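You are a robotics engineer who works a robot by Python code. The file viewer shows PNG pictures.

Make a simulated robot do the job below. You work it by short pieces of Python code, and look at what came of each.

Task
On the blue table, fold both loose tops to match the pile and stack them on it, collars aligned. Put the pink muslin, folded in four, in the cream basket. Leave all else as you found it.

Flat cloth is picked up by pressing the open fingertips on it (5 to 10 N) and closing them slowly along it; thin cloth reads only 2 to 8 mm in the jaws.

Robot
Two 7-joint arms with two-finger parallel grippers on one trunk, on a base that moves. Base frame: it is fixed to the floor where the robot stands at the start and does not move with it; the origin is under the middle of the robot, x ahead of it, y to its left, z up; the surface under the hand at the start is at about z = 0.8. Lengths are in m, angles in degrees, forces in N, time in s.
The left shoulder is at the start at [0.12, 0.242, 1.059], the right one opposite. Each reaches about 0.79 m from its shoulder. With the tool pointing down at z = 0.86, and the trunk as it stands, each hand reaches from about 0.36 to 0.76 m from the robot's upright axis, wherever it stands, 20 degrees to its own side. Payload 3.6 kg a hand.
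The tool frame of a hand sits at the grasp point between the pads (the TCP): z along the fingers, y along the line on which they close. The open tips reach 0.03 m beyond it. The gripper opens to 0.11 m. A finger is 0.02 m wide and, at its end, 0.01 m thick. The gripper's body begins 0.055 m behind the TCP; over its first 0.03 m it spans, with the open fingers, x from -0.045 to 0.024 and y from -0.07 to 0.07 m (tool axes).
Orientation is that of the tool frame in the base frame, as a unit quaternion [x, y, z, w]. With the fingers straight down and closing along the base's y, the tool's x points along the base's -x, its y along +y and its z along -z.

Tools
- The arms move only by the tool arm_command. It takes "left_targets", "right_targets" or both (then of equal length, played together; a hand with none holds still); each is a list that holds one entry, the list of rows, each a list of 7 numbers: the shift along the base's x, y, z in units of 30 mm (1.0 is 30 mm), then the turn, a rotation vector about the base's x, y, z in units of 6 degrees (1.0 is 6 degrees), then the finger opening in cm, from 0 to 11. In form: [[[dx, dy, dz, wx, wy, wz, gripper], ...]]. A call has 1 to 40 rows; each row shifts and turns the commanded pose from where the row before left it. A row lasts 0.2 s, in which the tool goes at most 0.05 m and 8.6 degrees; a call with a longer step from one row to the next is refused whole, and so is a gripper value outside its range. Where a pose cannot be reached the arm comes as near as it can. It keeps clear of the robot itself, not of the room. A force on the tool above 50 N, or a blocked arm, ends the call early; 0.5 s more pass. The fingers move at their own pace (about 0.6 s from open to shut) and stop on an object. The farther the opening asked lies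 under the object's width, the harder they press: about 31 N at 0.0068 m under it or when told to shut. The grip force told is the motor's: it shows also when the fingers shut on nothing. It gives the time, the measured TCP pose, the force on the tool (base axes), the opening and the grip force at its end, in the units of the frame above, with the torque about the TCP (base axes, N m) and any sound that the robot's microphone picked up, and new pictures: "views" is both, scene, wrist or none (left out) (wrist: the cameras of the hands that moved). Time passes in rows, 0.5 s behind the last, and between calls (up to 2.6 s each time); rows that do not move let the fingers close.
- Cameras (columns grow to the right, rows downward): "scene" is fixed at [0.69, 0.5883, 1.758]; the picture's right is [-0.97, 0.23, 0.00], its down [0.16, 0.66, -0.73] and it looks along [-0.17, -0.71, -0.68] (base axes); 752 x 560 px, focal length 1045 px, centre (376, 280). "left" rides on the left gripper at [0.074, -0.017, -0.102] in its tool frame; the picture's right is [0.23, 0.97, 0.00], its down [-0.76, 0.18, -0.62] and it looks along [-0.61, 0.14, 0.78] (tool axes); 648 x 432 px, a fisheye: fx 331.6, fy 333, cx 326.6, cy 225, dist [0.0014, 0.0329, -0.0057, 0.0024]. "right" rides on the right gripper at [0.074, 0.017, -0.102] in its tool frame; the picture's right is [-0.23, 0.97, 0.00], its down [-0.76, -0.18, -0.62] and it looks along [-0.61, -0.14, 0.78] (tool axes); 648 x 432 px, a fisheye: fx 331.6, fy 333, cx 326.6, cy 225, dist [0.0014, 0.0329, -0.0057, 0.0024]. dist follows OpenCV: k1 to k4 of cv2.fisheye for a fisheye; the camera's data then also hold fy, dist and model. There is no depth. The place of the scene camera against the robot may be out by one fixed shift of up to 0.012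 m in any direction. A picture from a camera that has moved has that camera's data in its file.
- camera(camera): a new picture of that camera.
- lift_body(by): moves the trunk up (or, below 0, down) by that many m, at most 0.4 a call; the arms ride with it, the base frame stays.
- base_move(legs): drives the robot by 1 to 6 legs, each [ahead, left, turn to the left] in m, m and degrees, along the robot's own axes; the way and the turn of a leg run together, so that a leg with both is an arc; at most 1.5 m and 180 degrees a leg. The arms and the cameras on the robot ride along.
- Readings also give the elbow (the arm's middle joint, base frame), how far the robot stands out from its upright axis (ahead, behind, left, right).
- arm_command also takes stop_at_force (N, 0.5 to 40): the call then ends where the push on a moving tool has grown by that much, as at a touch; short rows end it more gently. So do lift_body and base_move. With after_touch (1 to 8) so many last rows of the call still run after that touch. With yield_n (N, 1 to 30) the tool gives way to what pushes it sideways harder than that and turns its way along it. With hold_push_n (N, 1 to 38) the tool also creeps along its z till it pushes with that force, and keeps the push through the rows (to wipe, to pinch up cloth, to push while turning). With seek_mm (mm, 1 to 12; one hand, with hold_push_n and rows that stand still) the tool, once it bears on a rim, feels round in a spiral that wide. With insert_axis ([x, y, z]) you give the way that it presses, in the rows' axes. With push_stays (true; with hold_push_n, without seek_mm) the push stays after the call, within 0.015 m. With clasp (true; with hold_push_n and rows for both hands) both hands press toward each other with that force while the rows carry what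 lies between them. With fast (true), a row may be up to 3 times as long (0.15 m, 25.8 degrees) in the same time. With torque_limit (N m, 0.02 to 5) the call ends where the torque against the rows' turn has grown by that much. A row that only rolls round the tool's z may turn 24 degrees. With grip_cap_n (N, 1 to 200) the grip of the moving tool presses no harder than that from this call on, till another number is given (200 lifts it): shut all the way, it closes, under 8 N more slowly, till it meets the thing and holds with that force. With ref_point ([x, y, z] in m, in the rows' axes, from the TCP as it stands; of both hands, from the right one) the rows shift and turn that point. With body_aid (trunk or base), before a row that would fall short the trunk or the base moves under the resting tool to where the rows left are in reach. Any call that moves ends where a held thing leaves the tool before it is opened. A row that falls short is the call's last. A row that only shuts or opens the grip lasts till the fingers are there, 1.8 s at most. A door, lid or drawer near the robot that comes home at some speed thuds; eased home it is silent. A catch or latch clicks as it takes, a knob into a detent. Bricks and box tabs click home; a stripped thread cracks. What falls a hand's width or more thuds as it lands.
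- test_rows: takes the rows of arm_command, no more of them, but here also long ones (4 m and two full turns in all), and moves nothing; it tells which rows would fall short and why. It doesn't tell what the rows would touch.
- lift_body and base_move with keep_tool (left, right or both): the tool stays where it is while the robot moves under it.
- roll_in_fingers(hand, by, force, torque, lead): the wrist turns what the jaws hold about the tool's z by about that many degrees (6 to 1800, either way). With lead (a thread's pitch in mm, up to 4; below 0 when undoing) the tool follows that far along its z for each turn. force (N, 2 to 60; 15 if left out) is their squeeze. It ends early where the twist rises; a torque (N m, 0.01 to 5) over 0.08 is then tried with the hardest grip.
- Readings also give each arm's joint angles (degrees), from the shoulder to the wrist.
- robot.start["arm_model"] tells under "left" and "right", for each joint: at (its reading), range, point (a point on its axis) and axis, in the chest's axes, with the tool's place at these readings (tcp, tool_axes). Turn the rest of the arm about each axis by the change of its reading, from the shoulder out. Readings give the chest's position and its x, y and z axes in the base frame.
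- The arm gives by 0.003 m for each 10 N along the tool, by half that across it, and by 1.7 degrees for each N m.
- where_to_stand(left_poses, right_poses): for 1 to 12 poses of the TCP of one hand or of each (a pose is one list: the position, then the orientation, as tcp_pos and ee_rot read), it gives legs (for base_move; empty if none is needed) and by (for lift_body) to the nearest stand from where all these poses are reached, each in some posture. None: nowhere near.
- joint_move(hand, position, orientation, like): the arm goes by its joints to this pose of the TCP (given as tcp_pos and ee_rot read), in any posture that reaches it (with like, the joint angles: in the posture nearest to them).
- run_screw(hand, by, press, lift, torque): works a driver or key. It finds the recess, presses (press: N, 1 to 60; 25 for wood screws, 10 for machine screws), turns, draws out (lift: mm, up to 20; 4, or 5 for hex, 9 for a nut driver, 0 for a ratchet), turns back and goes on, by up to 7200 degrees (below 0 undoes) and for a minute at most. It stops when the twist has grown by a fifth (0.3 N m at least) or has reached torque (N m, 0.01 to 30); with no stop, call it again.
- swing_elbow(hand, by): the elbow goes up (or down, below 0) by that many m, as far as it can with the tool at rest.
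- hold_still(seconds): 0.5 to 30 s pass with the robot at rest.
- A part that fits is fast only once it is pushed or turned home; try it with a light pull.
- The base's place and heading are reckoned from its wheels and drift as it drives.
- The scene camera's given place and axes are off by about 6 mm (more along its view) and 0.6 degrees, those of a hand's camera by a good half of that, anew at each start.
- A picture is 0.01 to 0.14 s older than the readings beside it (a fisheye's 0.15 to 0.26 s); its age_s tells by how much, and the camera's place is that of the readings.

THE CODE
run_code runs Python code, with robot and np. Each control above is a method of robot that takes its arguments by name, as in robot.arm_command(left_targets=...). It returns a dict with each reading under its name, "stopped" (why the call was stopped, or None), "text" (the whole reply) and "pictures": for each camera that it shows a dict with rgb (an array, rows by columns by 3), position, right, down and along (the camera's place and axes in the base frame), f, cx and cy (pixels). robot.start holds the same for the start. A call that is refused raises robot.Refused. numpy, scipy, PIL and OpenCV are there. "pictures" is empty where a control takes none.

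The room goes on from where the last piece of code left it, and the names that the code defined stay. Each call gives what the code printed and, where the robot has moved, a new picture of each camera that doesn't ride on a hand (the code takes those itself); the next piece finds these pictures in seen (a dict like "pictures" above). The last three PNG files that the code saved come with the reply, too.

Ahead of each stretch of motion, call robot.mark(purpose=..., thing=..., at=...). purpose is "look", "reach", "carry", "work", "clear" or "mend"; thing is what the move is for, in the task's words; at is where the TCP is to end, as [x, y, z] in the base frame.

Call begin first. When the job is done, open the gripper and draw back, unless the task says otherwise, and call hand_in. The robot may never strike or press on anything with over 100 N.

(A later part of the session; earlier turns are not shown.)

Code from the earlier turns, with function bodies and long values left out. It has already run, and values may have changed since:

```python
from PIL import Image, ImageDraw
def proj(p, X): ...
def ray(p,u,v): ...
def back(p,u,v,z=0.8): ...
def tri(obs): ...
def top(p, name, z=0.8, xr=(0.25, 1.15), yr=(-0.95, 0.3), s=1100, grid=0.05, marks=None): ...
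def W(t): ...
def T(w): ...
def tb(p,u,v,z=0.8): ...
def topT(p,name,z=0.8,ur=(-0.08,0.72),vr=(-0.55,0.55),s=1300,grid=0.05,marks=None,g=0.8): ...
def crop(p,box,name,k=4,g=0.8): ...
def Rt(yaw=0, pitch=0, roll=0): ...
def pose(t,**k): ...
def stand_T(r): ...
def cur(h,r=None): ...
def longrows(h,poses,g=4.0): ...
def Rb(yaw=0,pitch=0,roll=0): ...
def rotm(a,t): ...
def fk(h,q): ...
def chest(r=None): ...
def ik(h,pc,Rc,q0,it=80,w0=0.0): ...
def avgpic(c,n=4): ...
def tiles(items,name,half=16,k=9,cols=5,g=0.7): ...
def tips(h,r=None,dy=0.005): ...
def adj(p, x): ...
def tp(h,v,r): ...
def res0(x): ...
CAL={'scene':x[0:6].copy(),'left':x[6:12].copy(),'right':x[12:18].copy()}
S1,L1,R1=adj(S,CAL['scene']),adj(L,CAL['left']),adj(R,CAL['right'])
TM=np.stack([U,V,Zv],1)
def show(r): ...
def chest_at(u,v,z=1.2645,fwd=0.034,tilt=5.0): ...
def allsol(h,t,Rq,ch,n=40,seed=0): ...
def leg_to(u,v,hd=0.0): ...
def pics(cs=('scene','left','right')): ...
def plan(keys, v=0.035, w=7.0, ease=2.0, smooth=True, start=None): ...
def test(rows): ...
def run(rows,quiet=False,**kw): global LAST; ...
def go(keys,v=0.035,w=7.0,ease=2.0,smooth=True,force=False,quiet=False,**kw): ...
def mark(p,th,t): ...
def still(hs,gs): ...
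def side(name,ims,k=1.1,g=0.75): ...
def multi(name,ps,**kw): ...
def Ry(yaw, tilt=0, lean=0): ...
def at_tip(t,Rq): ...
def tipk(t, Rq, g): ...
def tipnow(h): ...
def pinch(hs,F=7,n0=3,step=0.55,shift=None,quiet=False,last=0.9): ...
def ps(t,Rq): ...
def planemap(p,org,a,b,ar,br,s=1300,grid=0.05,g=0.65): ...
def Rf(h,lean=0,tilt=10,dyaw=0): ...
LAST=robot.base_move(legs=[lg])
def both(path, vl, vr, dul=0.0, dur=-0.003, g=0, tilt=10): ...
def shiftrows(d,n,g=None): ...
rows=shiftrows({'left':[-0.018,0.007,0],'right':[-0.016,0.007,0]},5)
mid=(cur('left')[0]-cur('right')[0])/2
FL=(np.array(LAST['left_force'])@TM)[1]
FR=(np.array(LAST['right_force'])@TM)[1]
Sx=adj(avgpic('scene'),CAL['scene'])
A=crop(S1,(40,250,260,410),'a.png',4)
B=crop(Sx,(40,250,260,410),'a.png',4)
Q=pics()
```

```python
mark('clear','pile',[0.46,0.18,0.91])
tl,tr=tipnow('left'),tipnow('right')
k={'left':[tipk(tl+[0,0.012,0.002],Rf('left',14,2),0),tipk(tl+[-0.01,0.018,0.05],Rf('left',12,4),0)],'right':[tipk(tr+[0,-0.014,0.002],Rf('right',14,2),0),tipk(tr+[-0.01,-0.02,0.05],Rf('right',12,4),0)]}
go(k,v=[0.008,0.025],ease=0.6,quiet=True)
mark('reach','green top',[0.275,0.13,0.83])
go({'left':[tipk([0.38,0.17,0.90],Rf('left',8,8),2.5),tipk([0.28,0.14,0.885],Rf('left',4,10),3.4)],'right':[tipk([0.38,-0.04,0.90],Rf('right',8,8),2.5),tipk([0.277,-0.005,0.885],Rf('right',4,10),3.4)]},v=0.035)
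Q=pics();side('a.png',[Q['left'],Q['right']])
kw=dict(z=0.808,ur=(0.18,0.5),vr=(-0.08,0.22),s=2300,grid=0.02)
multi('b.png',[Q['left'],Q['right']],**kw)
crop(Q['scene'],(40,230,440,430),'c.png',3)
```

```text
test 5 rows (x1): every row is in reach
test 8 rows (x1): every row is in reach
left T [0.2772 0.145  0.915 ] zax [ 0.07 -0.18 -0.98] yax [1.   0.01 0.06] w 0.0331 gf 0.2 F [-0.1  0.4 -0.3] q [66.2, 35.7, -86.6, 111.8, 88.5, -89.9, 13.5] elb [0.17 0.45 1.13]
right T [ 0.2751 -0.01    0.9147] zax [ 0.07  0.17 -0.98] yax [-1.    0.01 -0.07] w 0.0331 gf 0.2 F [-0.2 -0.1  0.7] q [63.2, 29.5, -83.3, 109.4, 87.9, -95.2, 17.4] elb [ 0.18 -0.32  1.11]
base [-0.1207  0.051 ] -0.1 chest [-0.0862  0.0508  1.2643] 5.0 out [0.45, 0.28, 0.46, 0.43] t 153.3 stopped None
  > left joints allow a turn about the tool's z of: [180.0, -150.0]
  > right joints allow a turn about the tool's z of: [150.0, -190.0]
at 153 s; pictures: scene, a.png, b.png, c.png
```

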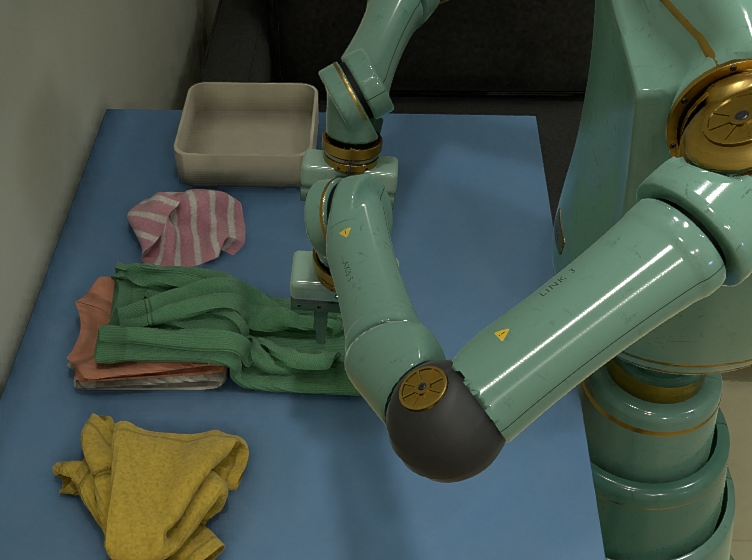

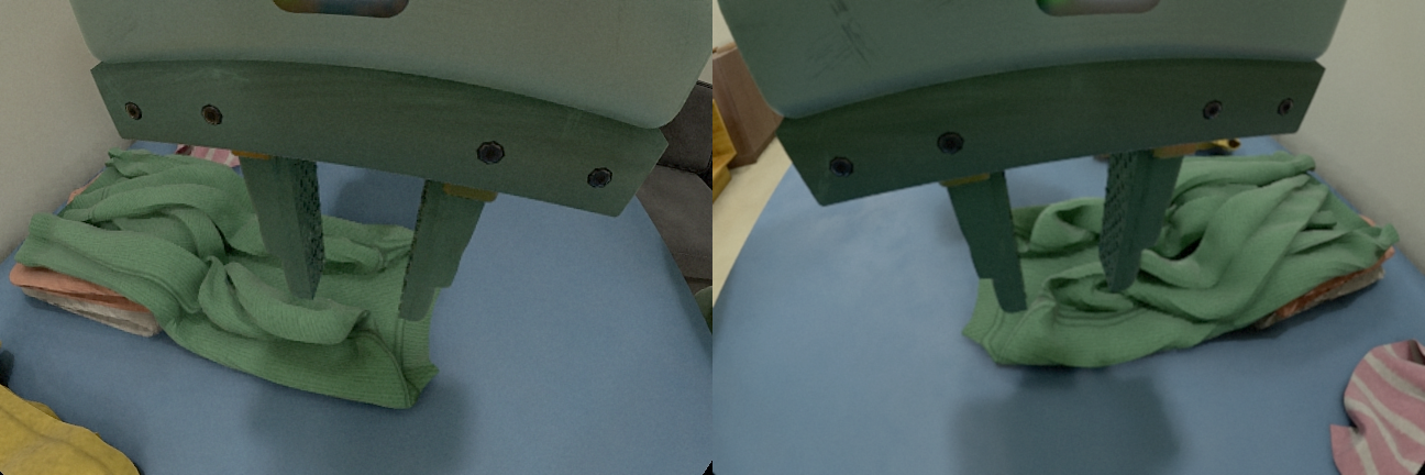

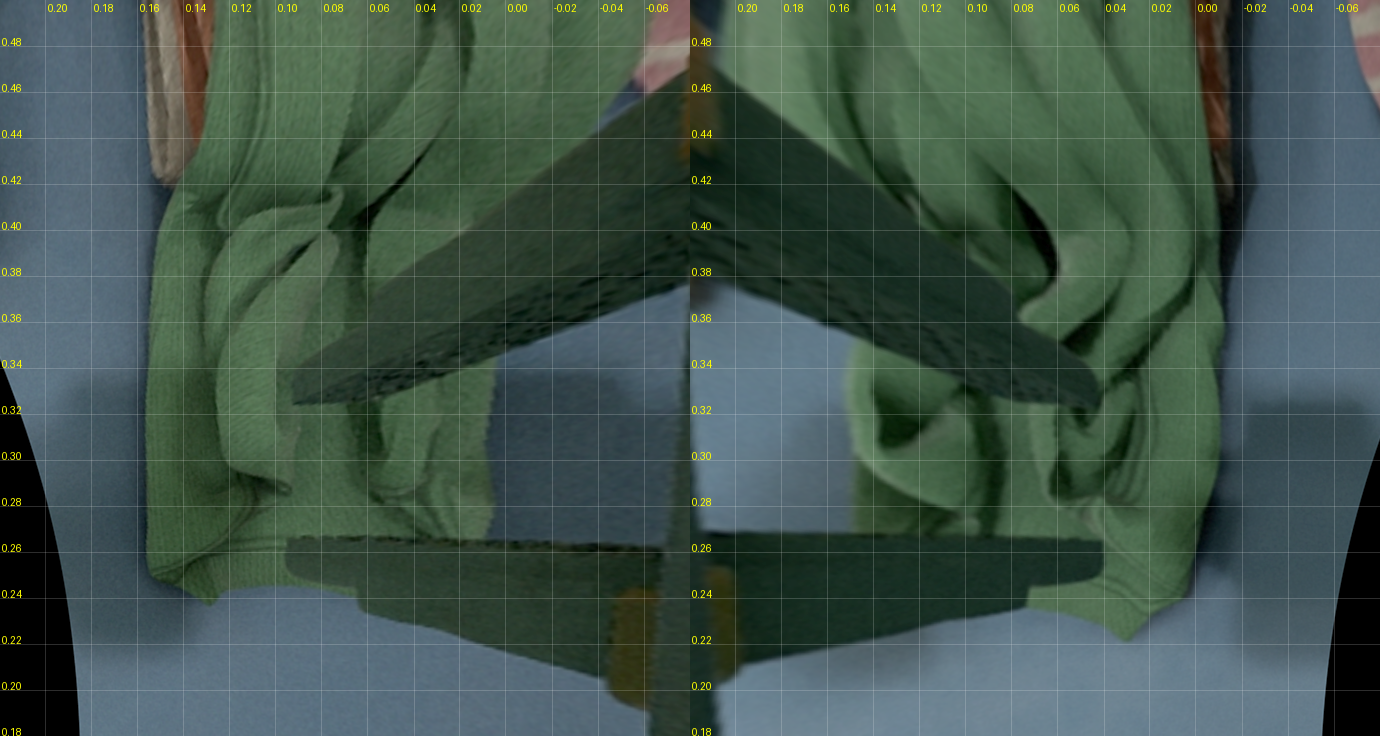

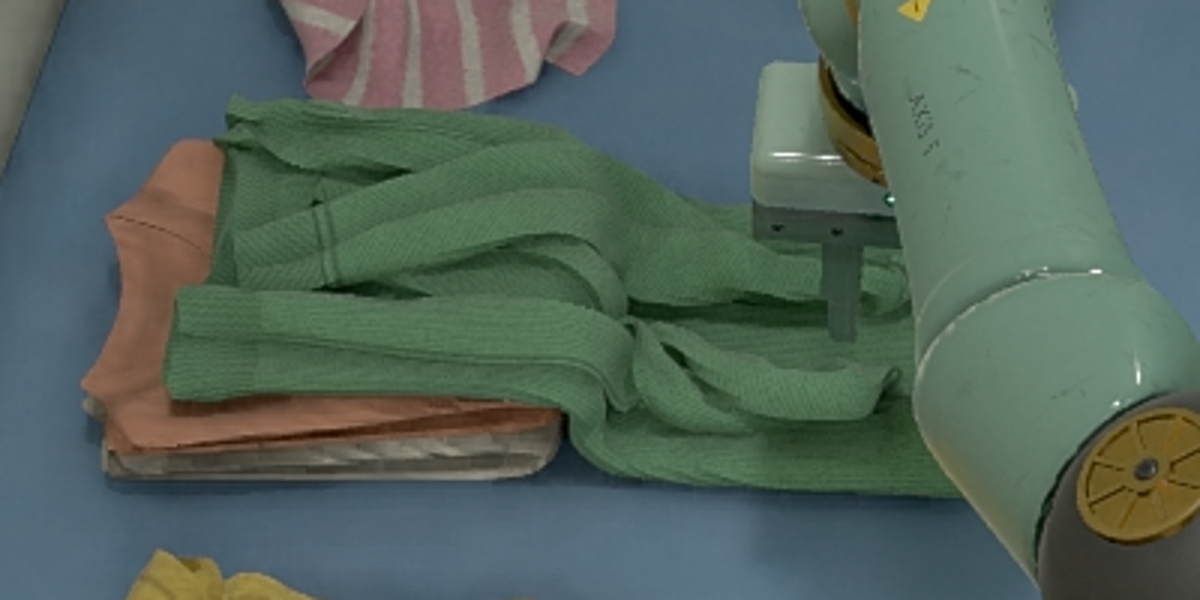

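```python
go({'left':[tipk([0.258,0.143,0.835],Rf('left',6),2.8),tipk([0.257,0.143,0.812],Rf('left',6),2.8)],'right':[tipk([0.249,0.015,0.835],Rf('right',6),2.8),tipk([0.248,0.015,0.812],Rf('right',6),2.8)]},v=0.02,ease=1,quiet=True)
mark('work','green top',[0.257,0.143,0.83])
pinch(['left','right'],F=8,n0=4,shift={'left':[0.006,0,0],'right':[0.006,0,0]})
Q=pics()
side('a.png',[Q['left'],Q['right']])
```

```text
test 6 rows (x1): every row is in reach
left T [0.2597 0.1448 0.8317] zax [ 0.11 -0.17 -0.98] yax [0.99 0.02 0.11] w 0.0032 gf 12.0 F [-1.8 -0.3  6.7] q [55.8, 34.0, -89.4, 105.8, 71.6, -80.4, 10.0] elb [0.15 0.44 1.09]
right T [0.2507 0.0114 0.8318] zax [ 0.1   0.18 -0.98] yax [-0.99  0.01 -0.1 ] w 0.0029 gf 15.2 F [-2.3 -1.   8.5] q [53.5, 24.9, -87.3, 102.3, 71.3, -86.2, 14.7] elb [ 0.15 -0.3   1.07]
base [-0.1207  0.051 ] -0.1 chest [-0.0876  0.0507  1.2644] 4.9 out [0.42, 0.28, 0.45, 0.4] t 157.4 stopped None
  > left joints allow a turn about the tool's z of: [190.0, -170.0]
  > right joints allow a turn about the tool's z of: [190.0, -210.0]
at 157 s; pictures: scene, a.png
```

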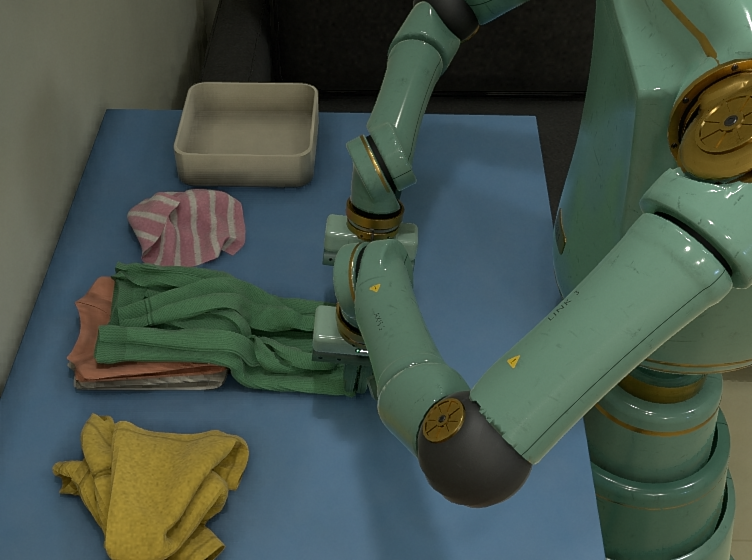

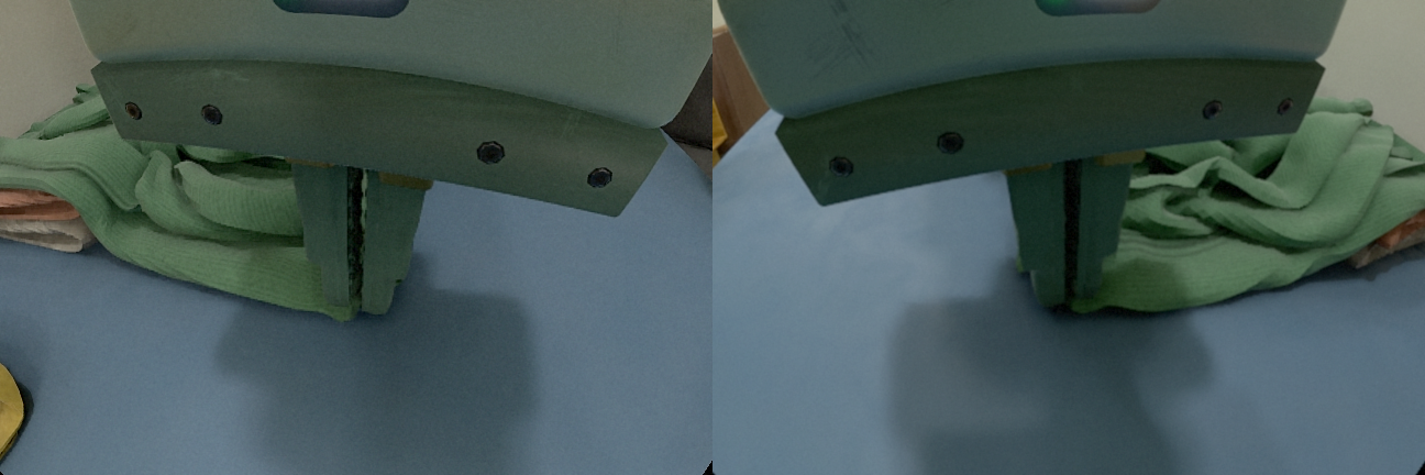

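```python
mark('work','green top',[0.555,0.14,0.895])
go(both([(0.268,0,0.85,4),(0.305,-0.001,0.935,2),(0.36,-0.002,0.985,4),(0.425,-0.003,1.0,9),(0.495,-0.004,0.975,17),(0.548,-0.004,0.922,25),(0.570,-0.004,0.874,30)],0.140,0.0165,dur=-0.007),v=0.028)
Q=pics()
side('a.png',[Q['left'],Q['right']])
crop(Q['scene'],(20,200,320,420),'b.png',4)
```

```text
test 20 rows (x1): every row is in reach
left T [0.5565 0.1408 0.8968] zax [ 0.5  -0.15 -0.86] yax [0.87 0.09 0.49] w 0.0029 gf 10.5 F [-0.8  0.2  0.3] q [69.4, 8.1, -77.4, 43.4, 68.4, -56.5, -30.9] elb [0.22 0.31 1.13]
right T [0.5499 0.0076 0.8973] zax [ 0.5   0.15 -0.85] yax [-0.87  0.09 -0.49] w 0.0026 gf 13.8 F [ 0.1 -1.7  0.7] q [69.0, 1.2, -76.1, 39.2, 64.3, -57.4, -27.6] elb [ 0.22 -0.17  1.13]
base [-0.1207  0.051 ] -0.1 chest [-0.0861  0.0505  1.2645] 5.0 out [0.7, 0.28, 0.33, 0.3] t 162.0 stopped None
  > left joints allow a turn about the tool's z of: [140.0, -240.0]
  > right joints allow a turn about the tool's z of: [210.0, -150.0]
at 164 s; pictures: scene, a.png, b.png
```

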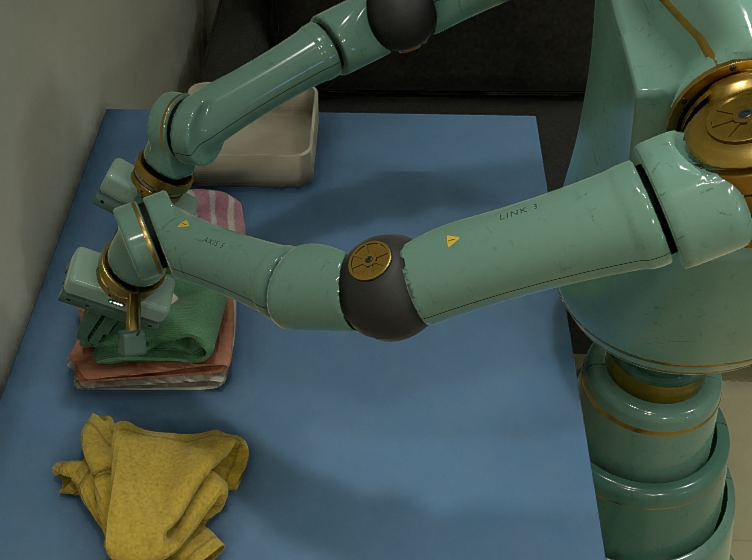

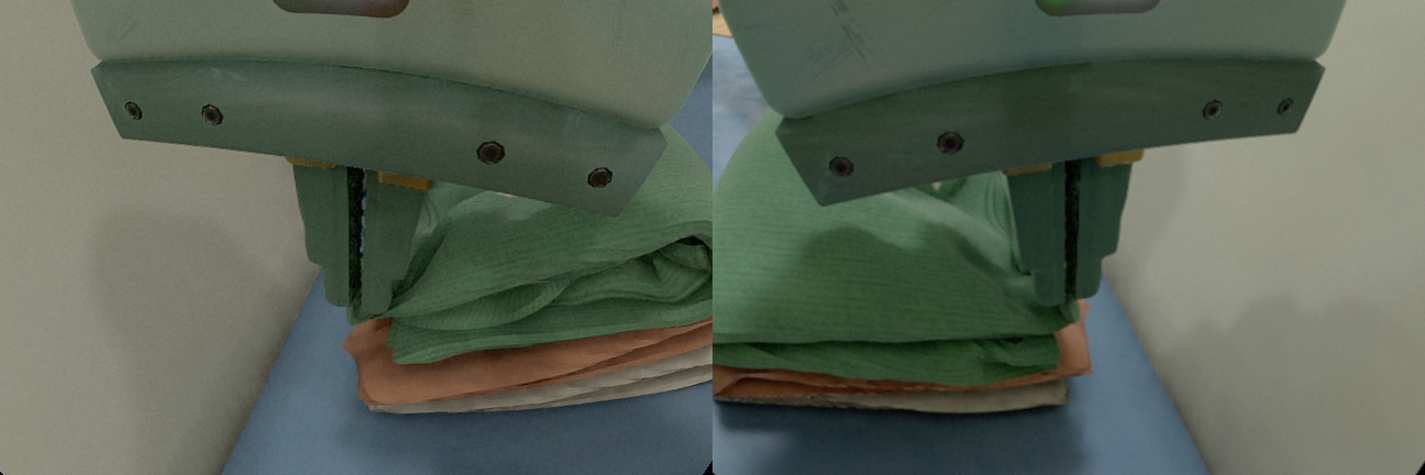

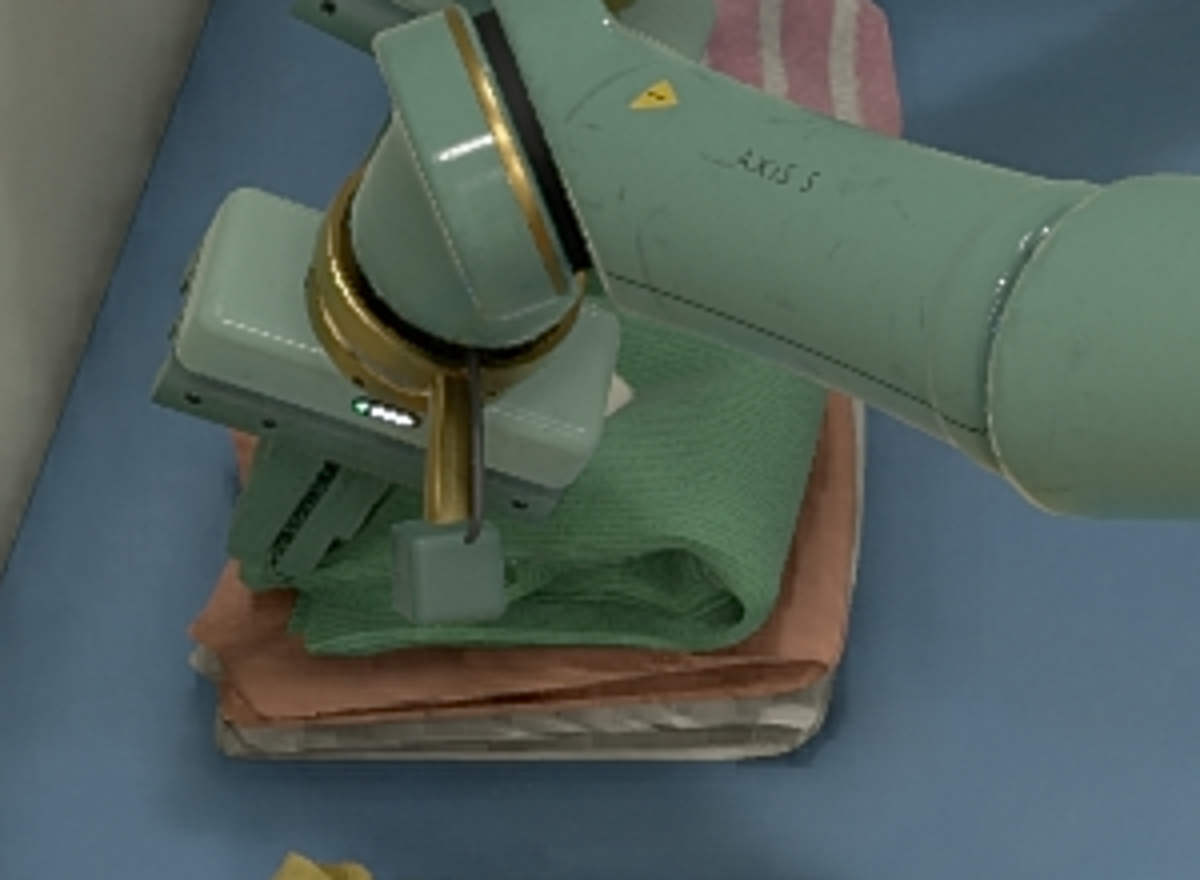

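```python
mark('clear','green top',[0.45,0.17,1.0])
k=both([(0.571,-0.004,0.867,32),(0.580,-0.004,0.870,36),(0.592,-0.004,0.874,42),(0.592,0,0.905,42)],0.140,0.0165,dur=-0.007)
for h in k:
    k[h]=[(a,b,g) for (a,b,_),g in zip(k[h],[0,2.0,2.4,2.4])]
go(k,v=[0.008,0.004,0.008,0.02],ease=0.5,quiet=True)
go({'left':[tipk([0.54,0.15,0.95],Rf('left',30),2.4),tipk([0.46,0.19,0.99],Rf('left',12,5),2.4)],'right':[tipk([0.54,0.0,0.95],Rf('right',30),2.4),tipk([0.46,-0.05,0.99],Rf('right',12,5),2.4)]},v=0.035)
Q=pics()
side('a.png',[Q['left'],Q['right']])
crop(Q['scene'],(20,200,320,420),'b.png',4)
```

```text
test 6 rows (x1): every row is in reach
test 7 rows (x1): every row is in reach
left T [0.4538 0.1924 1.0195] zax [ 0.21 -0.08 -0.97] yax [0.98 0.02 0.21] w 0.0235 gf 0.1 F [0.1 0.3 0.5] q [80.6, 28.8, -78.3, 82.3, 100.1, -98.0, -7.4] elb [0.21 0.42 1.2 ]
right T [ 0.4535 -0.052   1.0193] zax [ 0.21  0.09 -0.97] yax [-0.98  0.02 -0.21] w 0.0235 gf 0.1 F [ 0.1 -0.7  0.2] q [78.2, 22.6, -74.4, 79.5, 97.7, -101.5, -4.2] elb [ 0.22 -0.28  1.18]
base [-0.1207  0.051 ] -0.1 chest [-0.0863  0.0506  1.2649] 5.0 out [0.62, 0.28, 0.44, 0.41] t 168.3 stopped None
  > left joints allow a turn about the tool's z of: [160.0, -180.0]
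  > right joints allow a turn about the tool's z of: [180.0, -170.0]
at 168 s; pictures: scene, a.png, b.png
```

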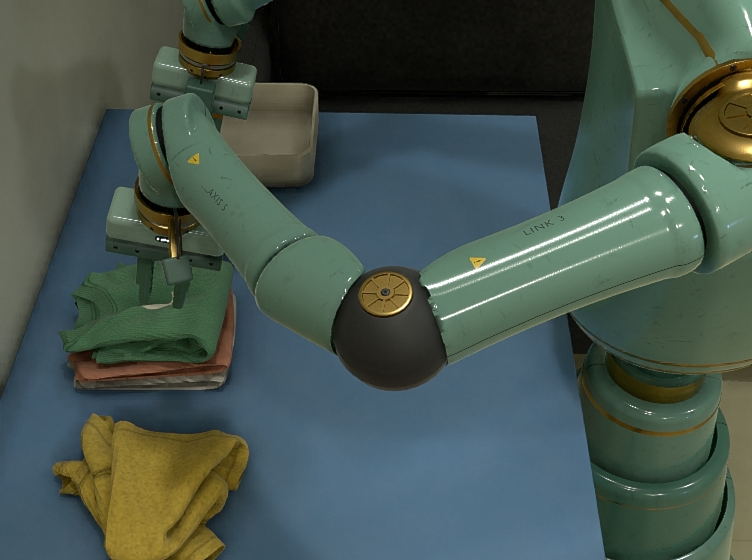

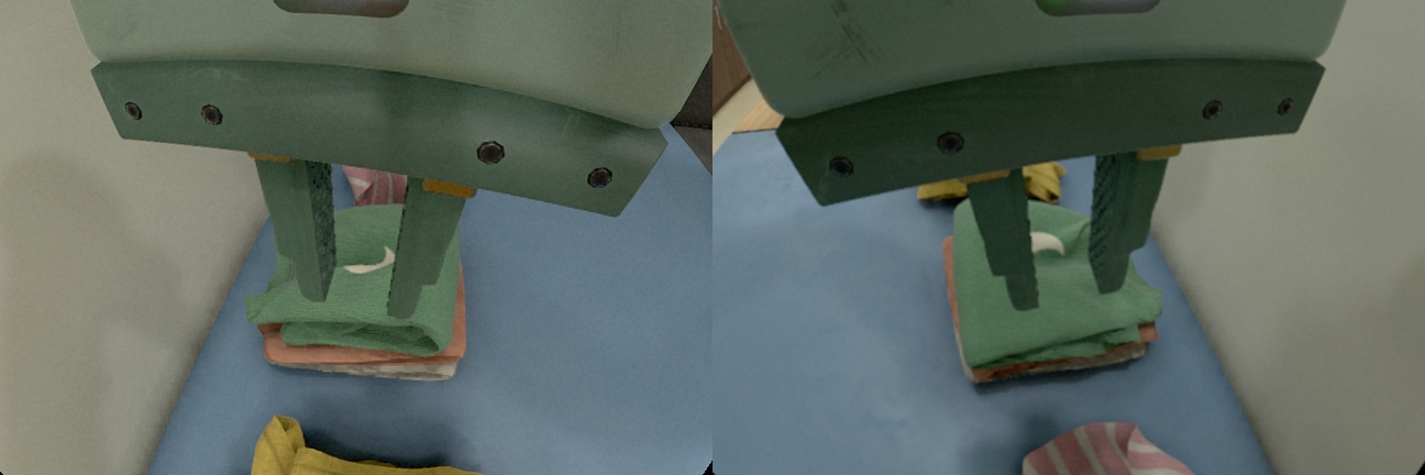

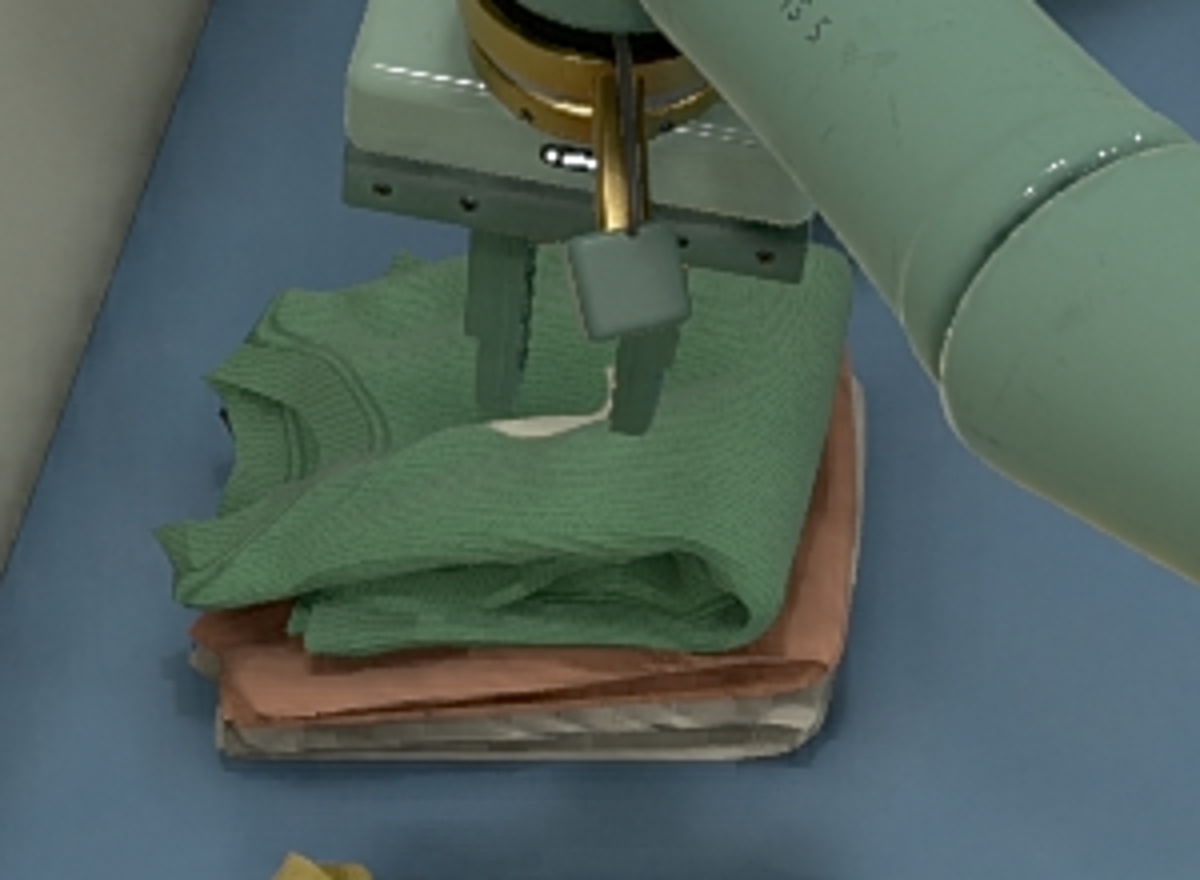

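```python
Lx=adj(avgpic('left'),CAL['left']);Rx=adj(avgpic('right'),CAL['right']);Sx=adj(avgpic('scene'),CAL['scene'])
def cropr(p,box,k=5,g=0.75):
    I=crop(p,box,'tmp.png',k,g);D=ImageDraw.Draw(I,'RGBA')
    for x in range((box[0]//20+1)*20,box[2],20): D.line([((x-box[0]+.5)*k,0),((x-box[0]+.5)*k,8)],fill=(255,255,0,255));D.text(((x-box[0])*k+4,8),str(x),fill=(255,255,0,255))
    for y in range((box[1]//20+1)*20,box[3],20): D.line([(0,(y-box[1]+.5)*k),(8,(y-box[1]+.5)*k)],fill=(255,255,0,255));D.text((10,(y-box[1])*k-3),str(y),fill=(255,255,0,255))
    return I
cropr(Lx,(200,70,440,270)).save('a.png');cropr(Rx,(220,70,460,270)).save('b.png')
kw=dict(z=0.87,ur=(0.36,0.68),vr=(-0.08,0.2),s=1700,grid=0.02)
multi('c.png',[Sx,Lx,Rx],**kw)
```

```text
at 168 s; pictures: tmp.png, b.png, c.png
```

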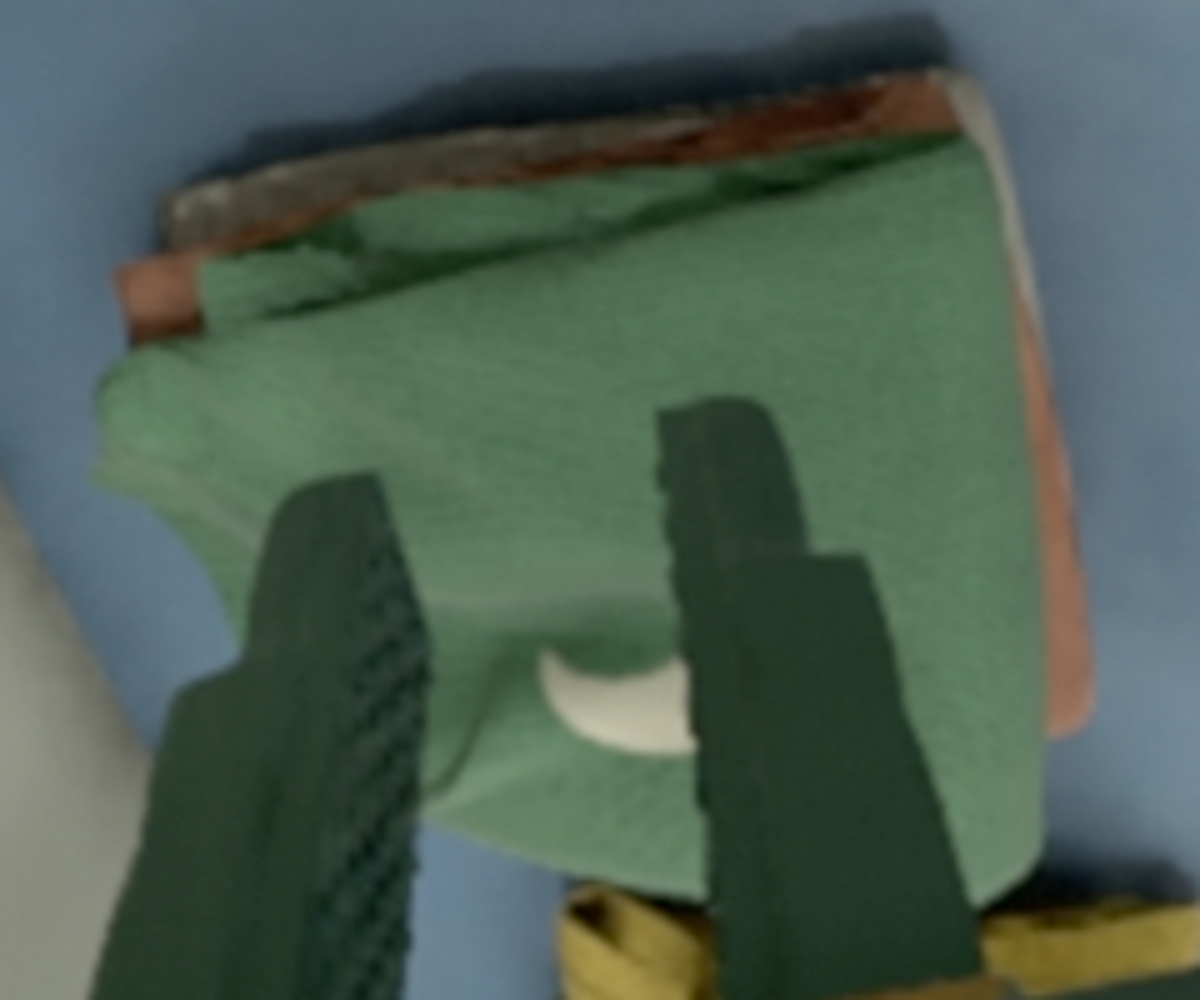

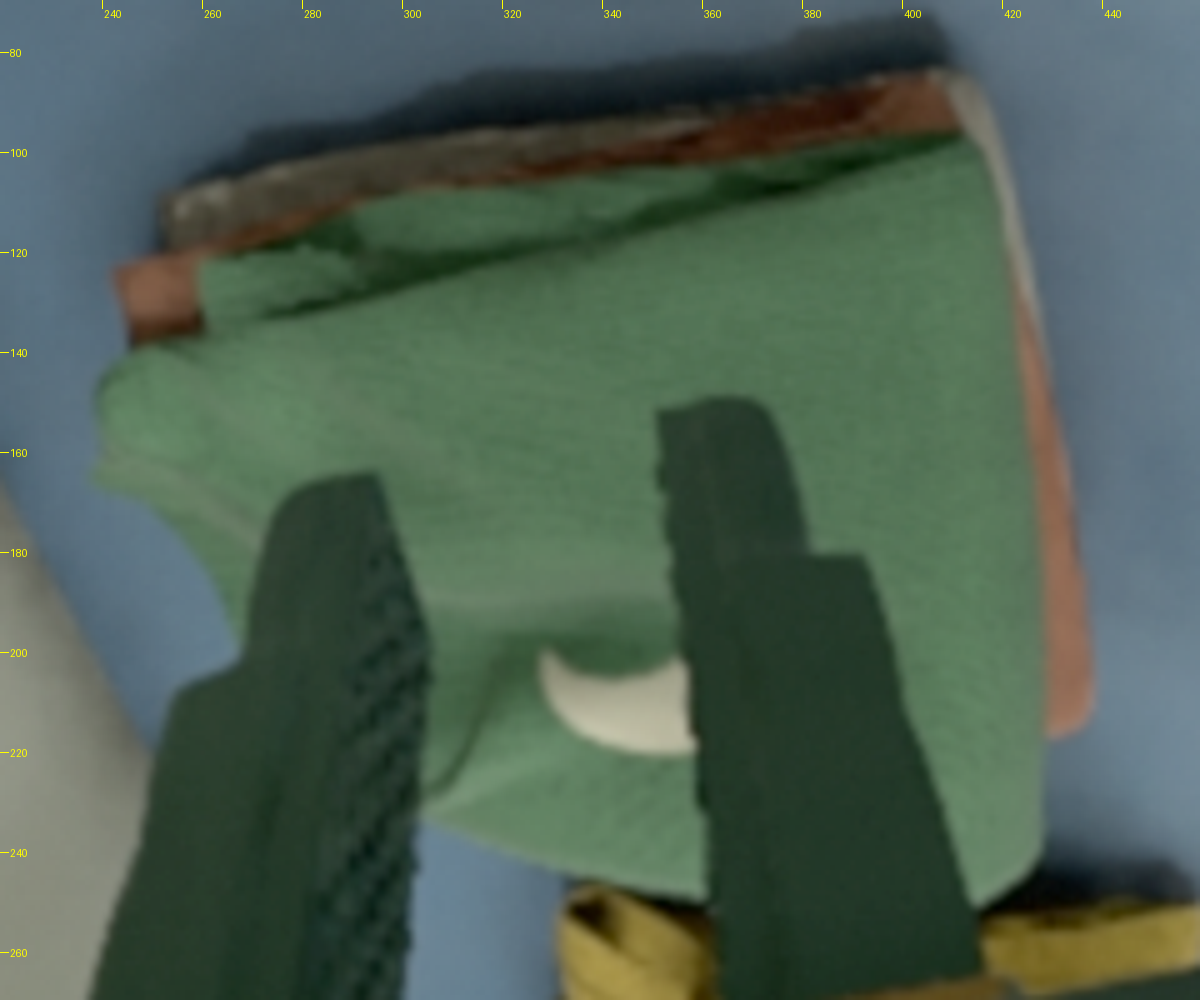

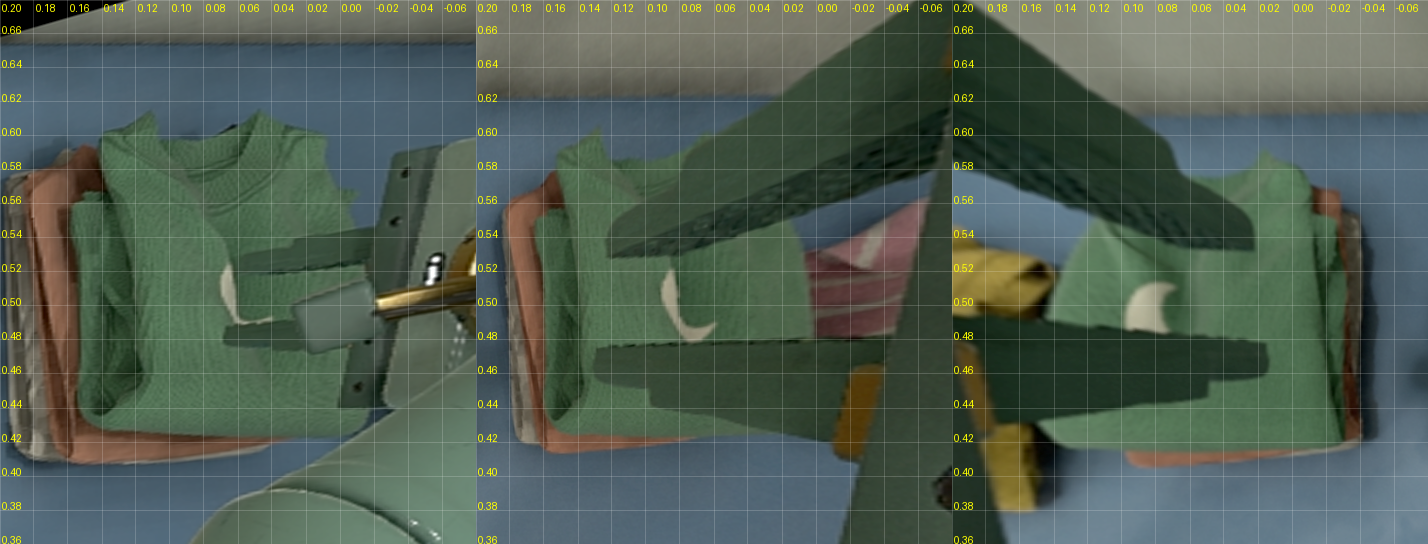

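```python
mark('work','green top',[0.485,0.118,0.885])
go({'left':[tipk([0.478,0.13,0.93],Rf('left',6,14),5.0),tipk([0.483,0.116,0.885],Rf('left',5,15),5.0)],'right':[tipk([0.475,-0.005,0.93],Rf('right',6,14),5.0),tipk([0.479,0.012,0.885],Rf('right',5,15),5.0)]},v=0.028,quiet=True)
run(still(['left','right'],[5.0]*12),hold_push_n=7)
Q=pics();side('a.png',[Q['left'],Q['right']])
```

```text
test 7 rows (x1): every row is in reach
left T [0.482  0.1178 0.8925] zax [ 0.09 -0.26 -0.96] yax [1.   0.03 0.08] w 0.0484 gf 0.0 F [-0.9  1.   1.5] q [69.4, 7.9, -73.2, 44.4, 96.0, -80.7, -33.6] elb [0.22 0.31 1.14]
right T [0.4786 0.0097 0.8931] zax [ 0.08  0.25 -0.96] yax [-1.    0.03 -0.08] w 0.0487 gf 0.0 F [-0.3 -0.8  1.2] q [68.5, 3.3, -69.7, 41.5, 92.2, -82.3, -32.3] elb [ 0.22 -0.18  1.13]
base [-0.1207  0.051 ] -0.1 chest [-0.0864  0.0506  1.2649] 5.0 out [0.65, 0.28, 0.33, 0.31] t 174.0 stopped None
  > left joints allow a turn about the tool's z of: [130.0, -210.0]
  > right joints allow a turn about the tool's z of: [200.0, -140.0]
at 176 s; pictures: scene, a.png
```

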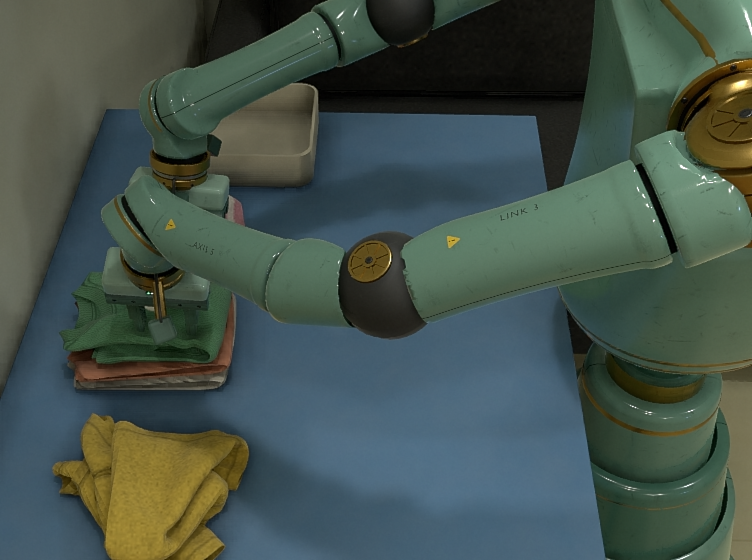

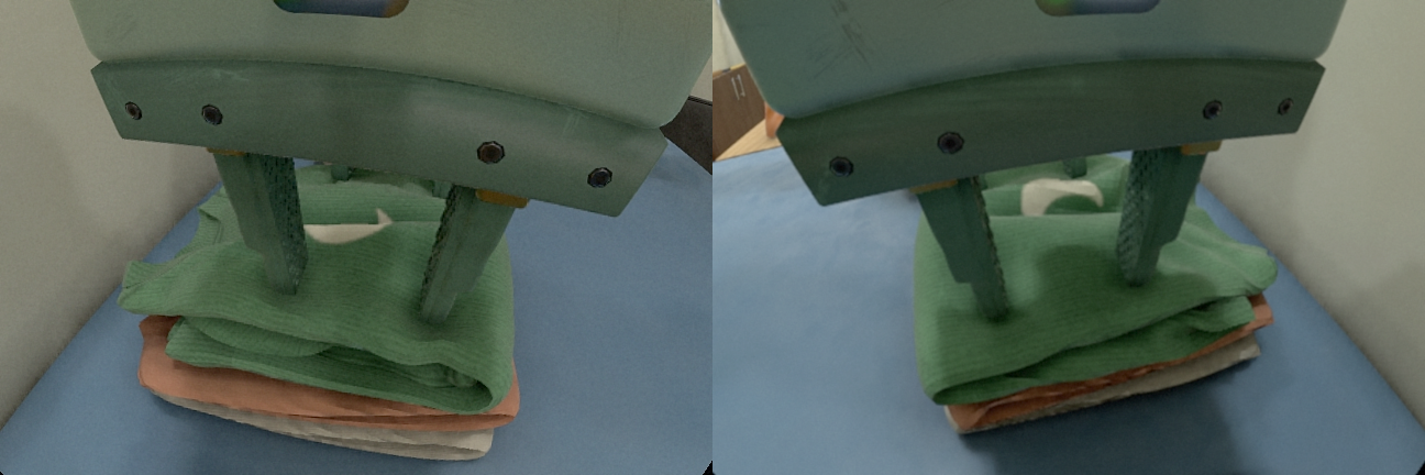

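```python
run(shiftrows({'left':[0,0,-0.012],'right':[0,0,-0.012]},4),stop_at_force=7)
mark('reach','yellow top',[0.42,0.30,1.0])
go({'left':[tipk([0.475,0.125,0.93],Rf('left',5,12),5.0),tipk([0.44,0.22,1.0],Ry(-50,8),4),tipk([0.40,0.31,1.02],Ry(0,0),4)],'right':[tipk([0.47,0.0,0.93],Rf('right',5,12),5.0),tipk([0.42,-0.02,0.99],Ry(70,10),4),tipk([0.34,0.02,1.02],Ry(45,10),4)]},v=0.035,w=8)
Q=pics();side('a.png',[Q['left'],Q['right']])
crop(Q['scene'],(20,200,320,420),'b.png',4)
```

```text
left T [0.4821 0.1184 0.8868] zax [ 0.09 -0.25 -0.96] yax [1.   0.03 0.08] w 0.0484 gf 0.1 F [-0.9  1.3  4.9] q [69.0, 7.0, -72.8, 42.5, 95.6, -80.0, -35.1] elb [0.22 0.3  1.13]
right T [0.4779 0.0097 0.8846] zax [ 0.08  0.25 -0.96] yax [-1.    0.02 -0.08] w 0.0484 gf 0.1 F [ 0.  -0.8  3.9] q [68.0, 2.4, -69.5, 39.3, 91.6, -81.1, -34.1] elb [ 0.22 -0.18  1.13]
base [-0.1207  0.051 ] -0.1 chest [-0.0871  0.051   1.2648] 5.0 out [0.65, 0.28, 0.32, 0.3] t 178.6 stopped stopped in row 4 (left hand): the force on the tool changed by as much as was asked; the commanded pose now lies on the row's line, as far along as the tool got
  > left joints allow a turn about the tool's z of: [130.0, -210.0]
  > right joints allow a turn about the tool's z of: [200.0, -130.0]
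  > stopped in row 4 (left hand): the force on the tool changed by as much as was asked; the commanded pose now lies on the row's line, as far along as the tool got
test 16 rows (x1): every row is in reach
left T [0.3998 0.3099 1.0477] zax [ 0.  0. -1.] yax [0. 1. 0.] w 0.0394 gf 0.1 F [-0.1  0.4 -0.2] q [90.1, 45.0, -87.4, 89.9, 121.0, -108.1, 79.5] elb [0.17 0.49 1.24]
right T [0.3373 0.0163 1.0477] zax [ 0.12  0.12 -0.98] yax [-0.71  0.71  0.  ] w 0.0406 gf 0.1 F [ 0.2 -0.6  0.7] q [84.1, 22.3, -82.0, 101.9, 109.0, -106.0, 66.8] elb [ 0.23 -0.28  1.21]
base [-0.1207  0.051 ] -0.1 chest [-0.086   0.0511  1.2648] 5.0 out [0.57, 0.28, 0.51, 0.39] t 182.4 stopped None
  > left joints allow a turn about the tool's z of: [280.0, -100.0]
  > right joints allow a turn about the tool's z of: [110.0, -250.0]
at 182 s; pictures: scene, a.png, b.png
```

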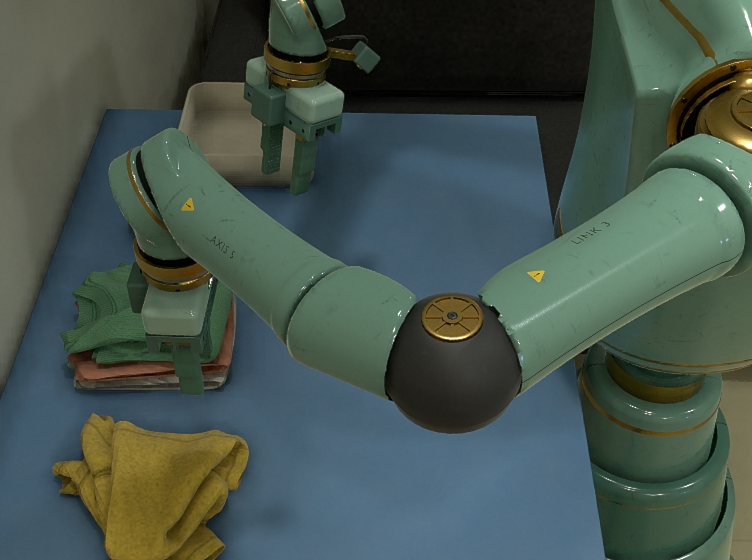

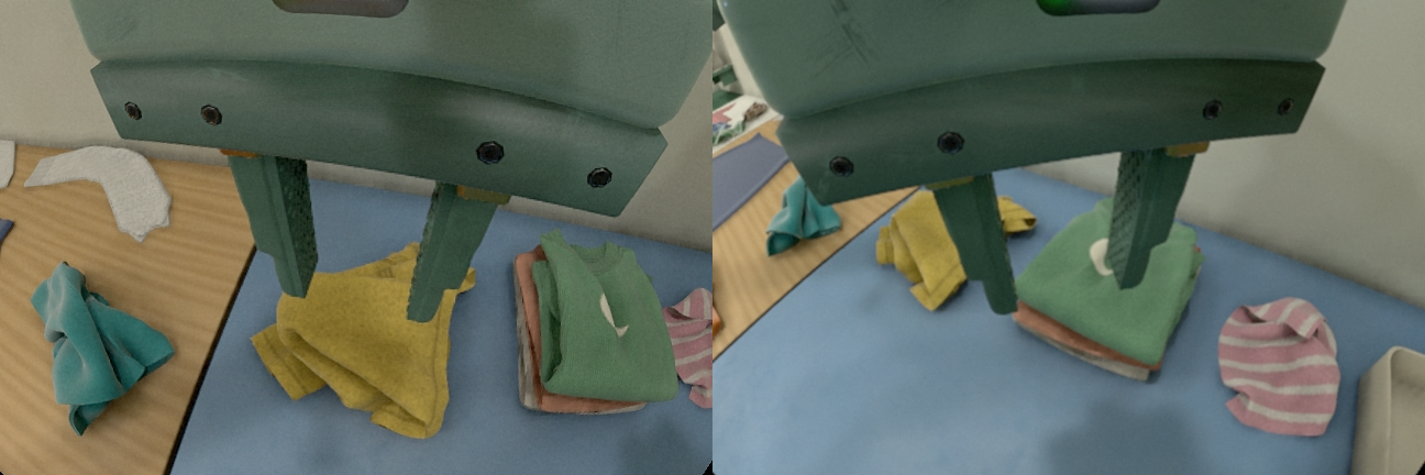

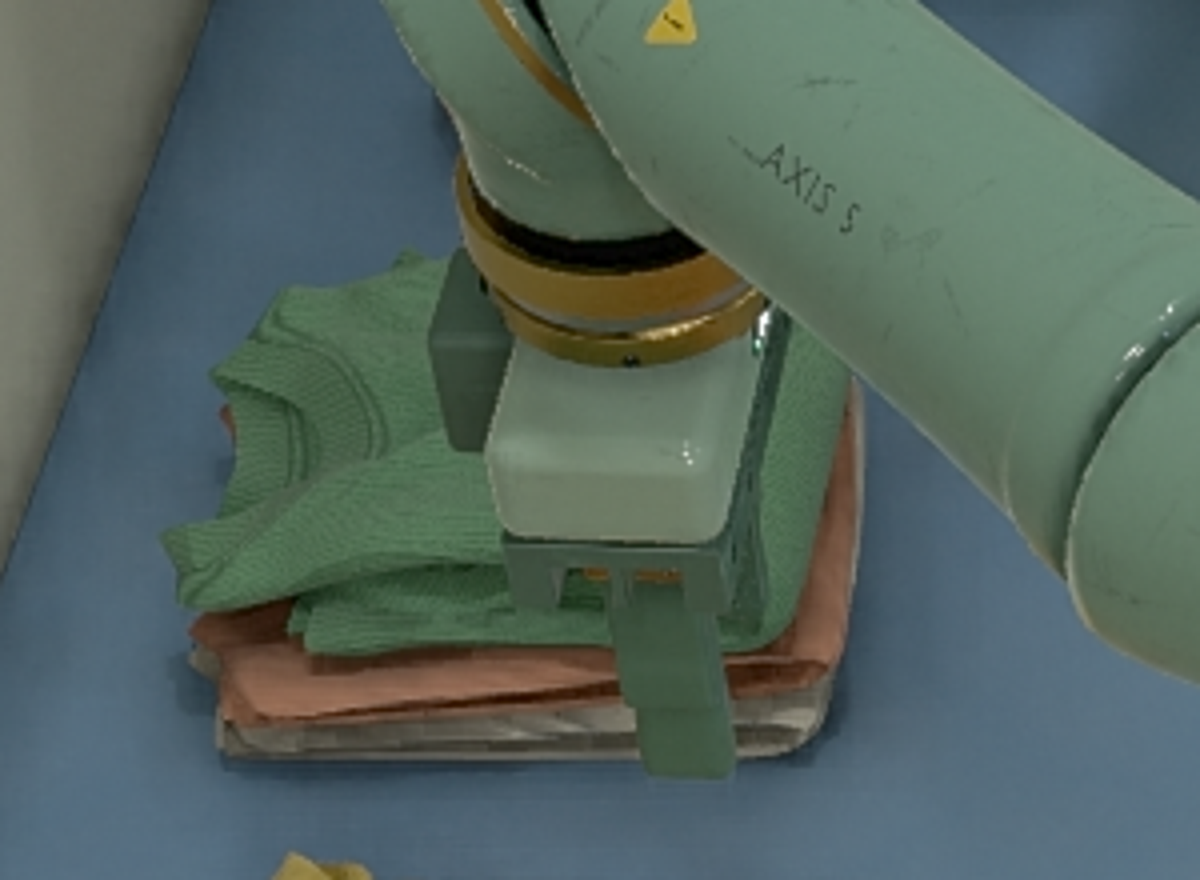

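```python
def cropr(p,box,k=5,g=0.75,rot=False):
    im=np.clip(255*(p['rgb']/255.)**g,0,255).astype(np.uint8)
    I=Image.fromarray(im).crop(box);I=I.resize((I.width*k,I.height*k),Image.BICUBIC)
    if rot: I=I.rotate(180)
    D=ImageDraw.Draw(I,'RGBA')
    for x in range((box[0]//20+1)*20,box[2],20):
        a=(x-box[0]+.5)*k;a=I.width-a if rot else a
        D.line([(a,0),(a,8)],fill=(255,255,0,255));D.text((a+3,8),str(x),fill=(255,255,0,255))
    for y in range((box[1]//20+1)*20,box[3],20):
        a=(y-box[1]+.5)*k;a=I.height-a if rot else a
        D.line([(0,a),(8,a)],fill=(255,255,0,255));D.text((10,a-5),str(y),fill=(255,255,0,255))
    return I
Lx=adj(avgpic('left',6),CAL['left']);Rx=adj(avgpic('right',6),CAL['right']);Sx=adj(avgpic('scene',6),CAL['scene'])
cropr(Lx,(200,20,440,230),5,rot=True).save('a.png');cropr(Rx,(340,130,510,280),6,rot=True).save('b.png');cropr(Sx,(40,400,260,560),6).save('c.png')
```

```text
at 182 s; pictures: a.png, b.png, c.png
```

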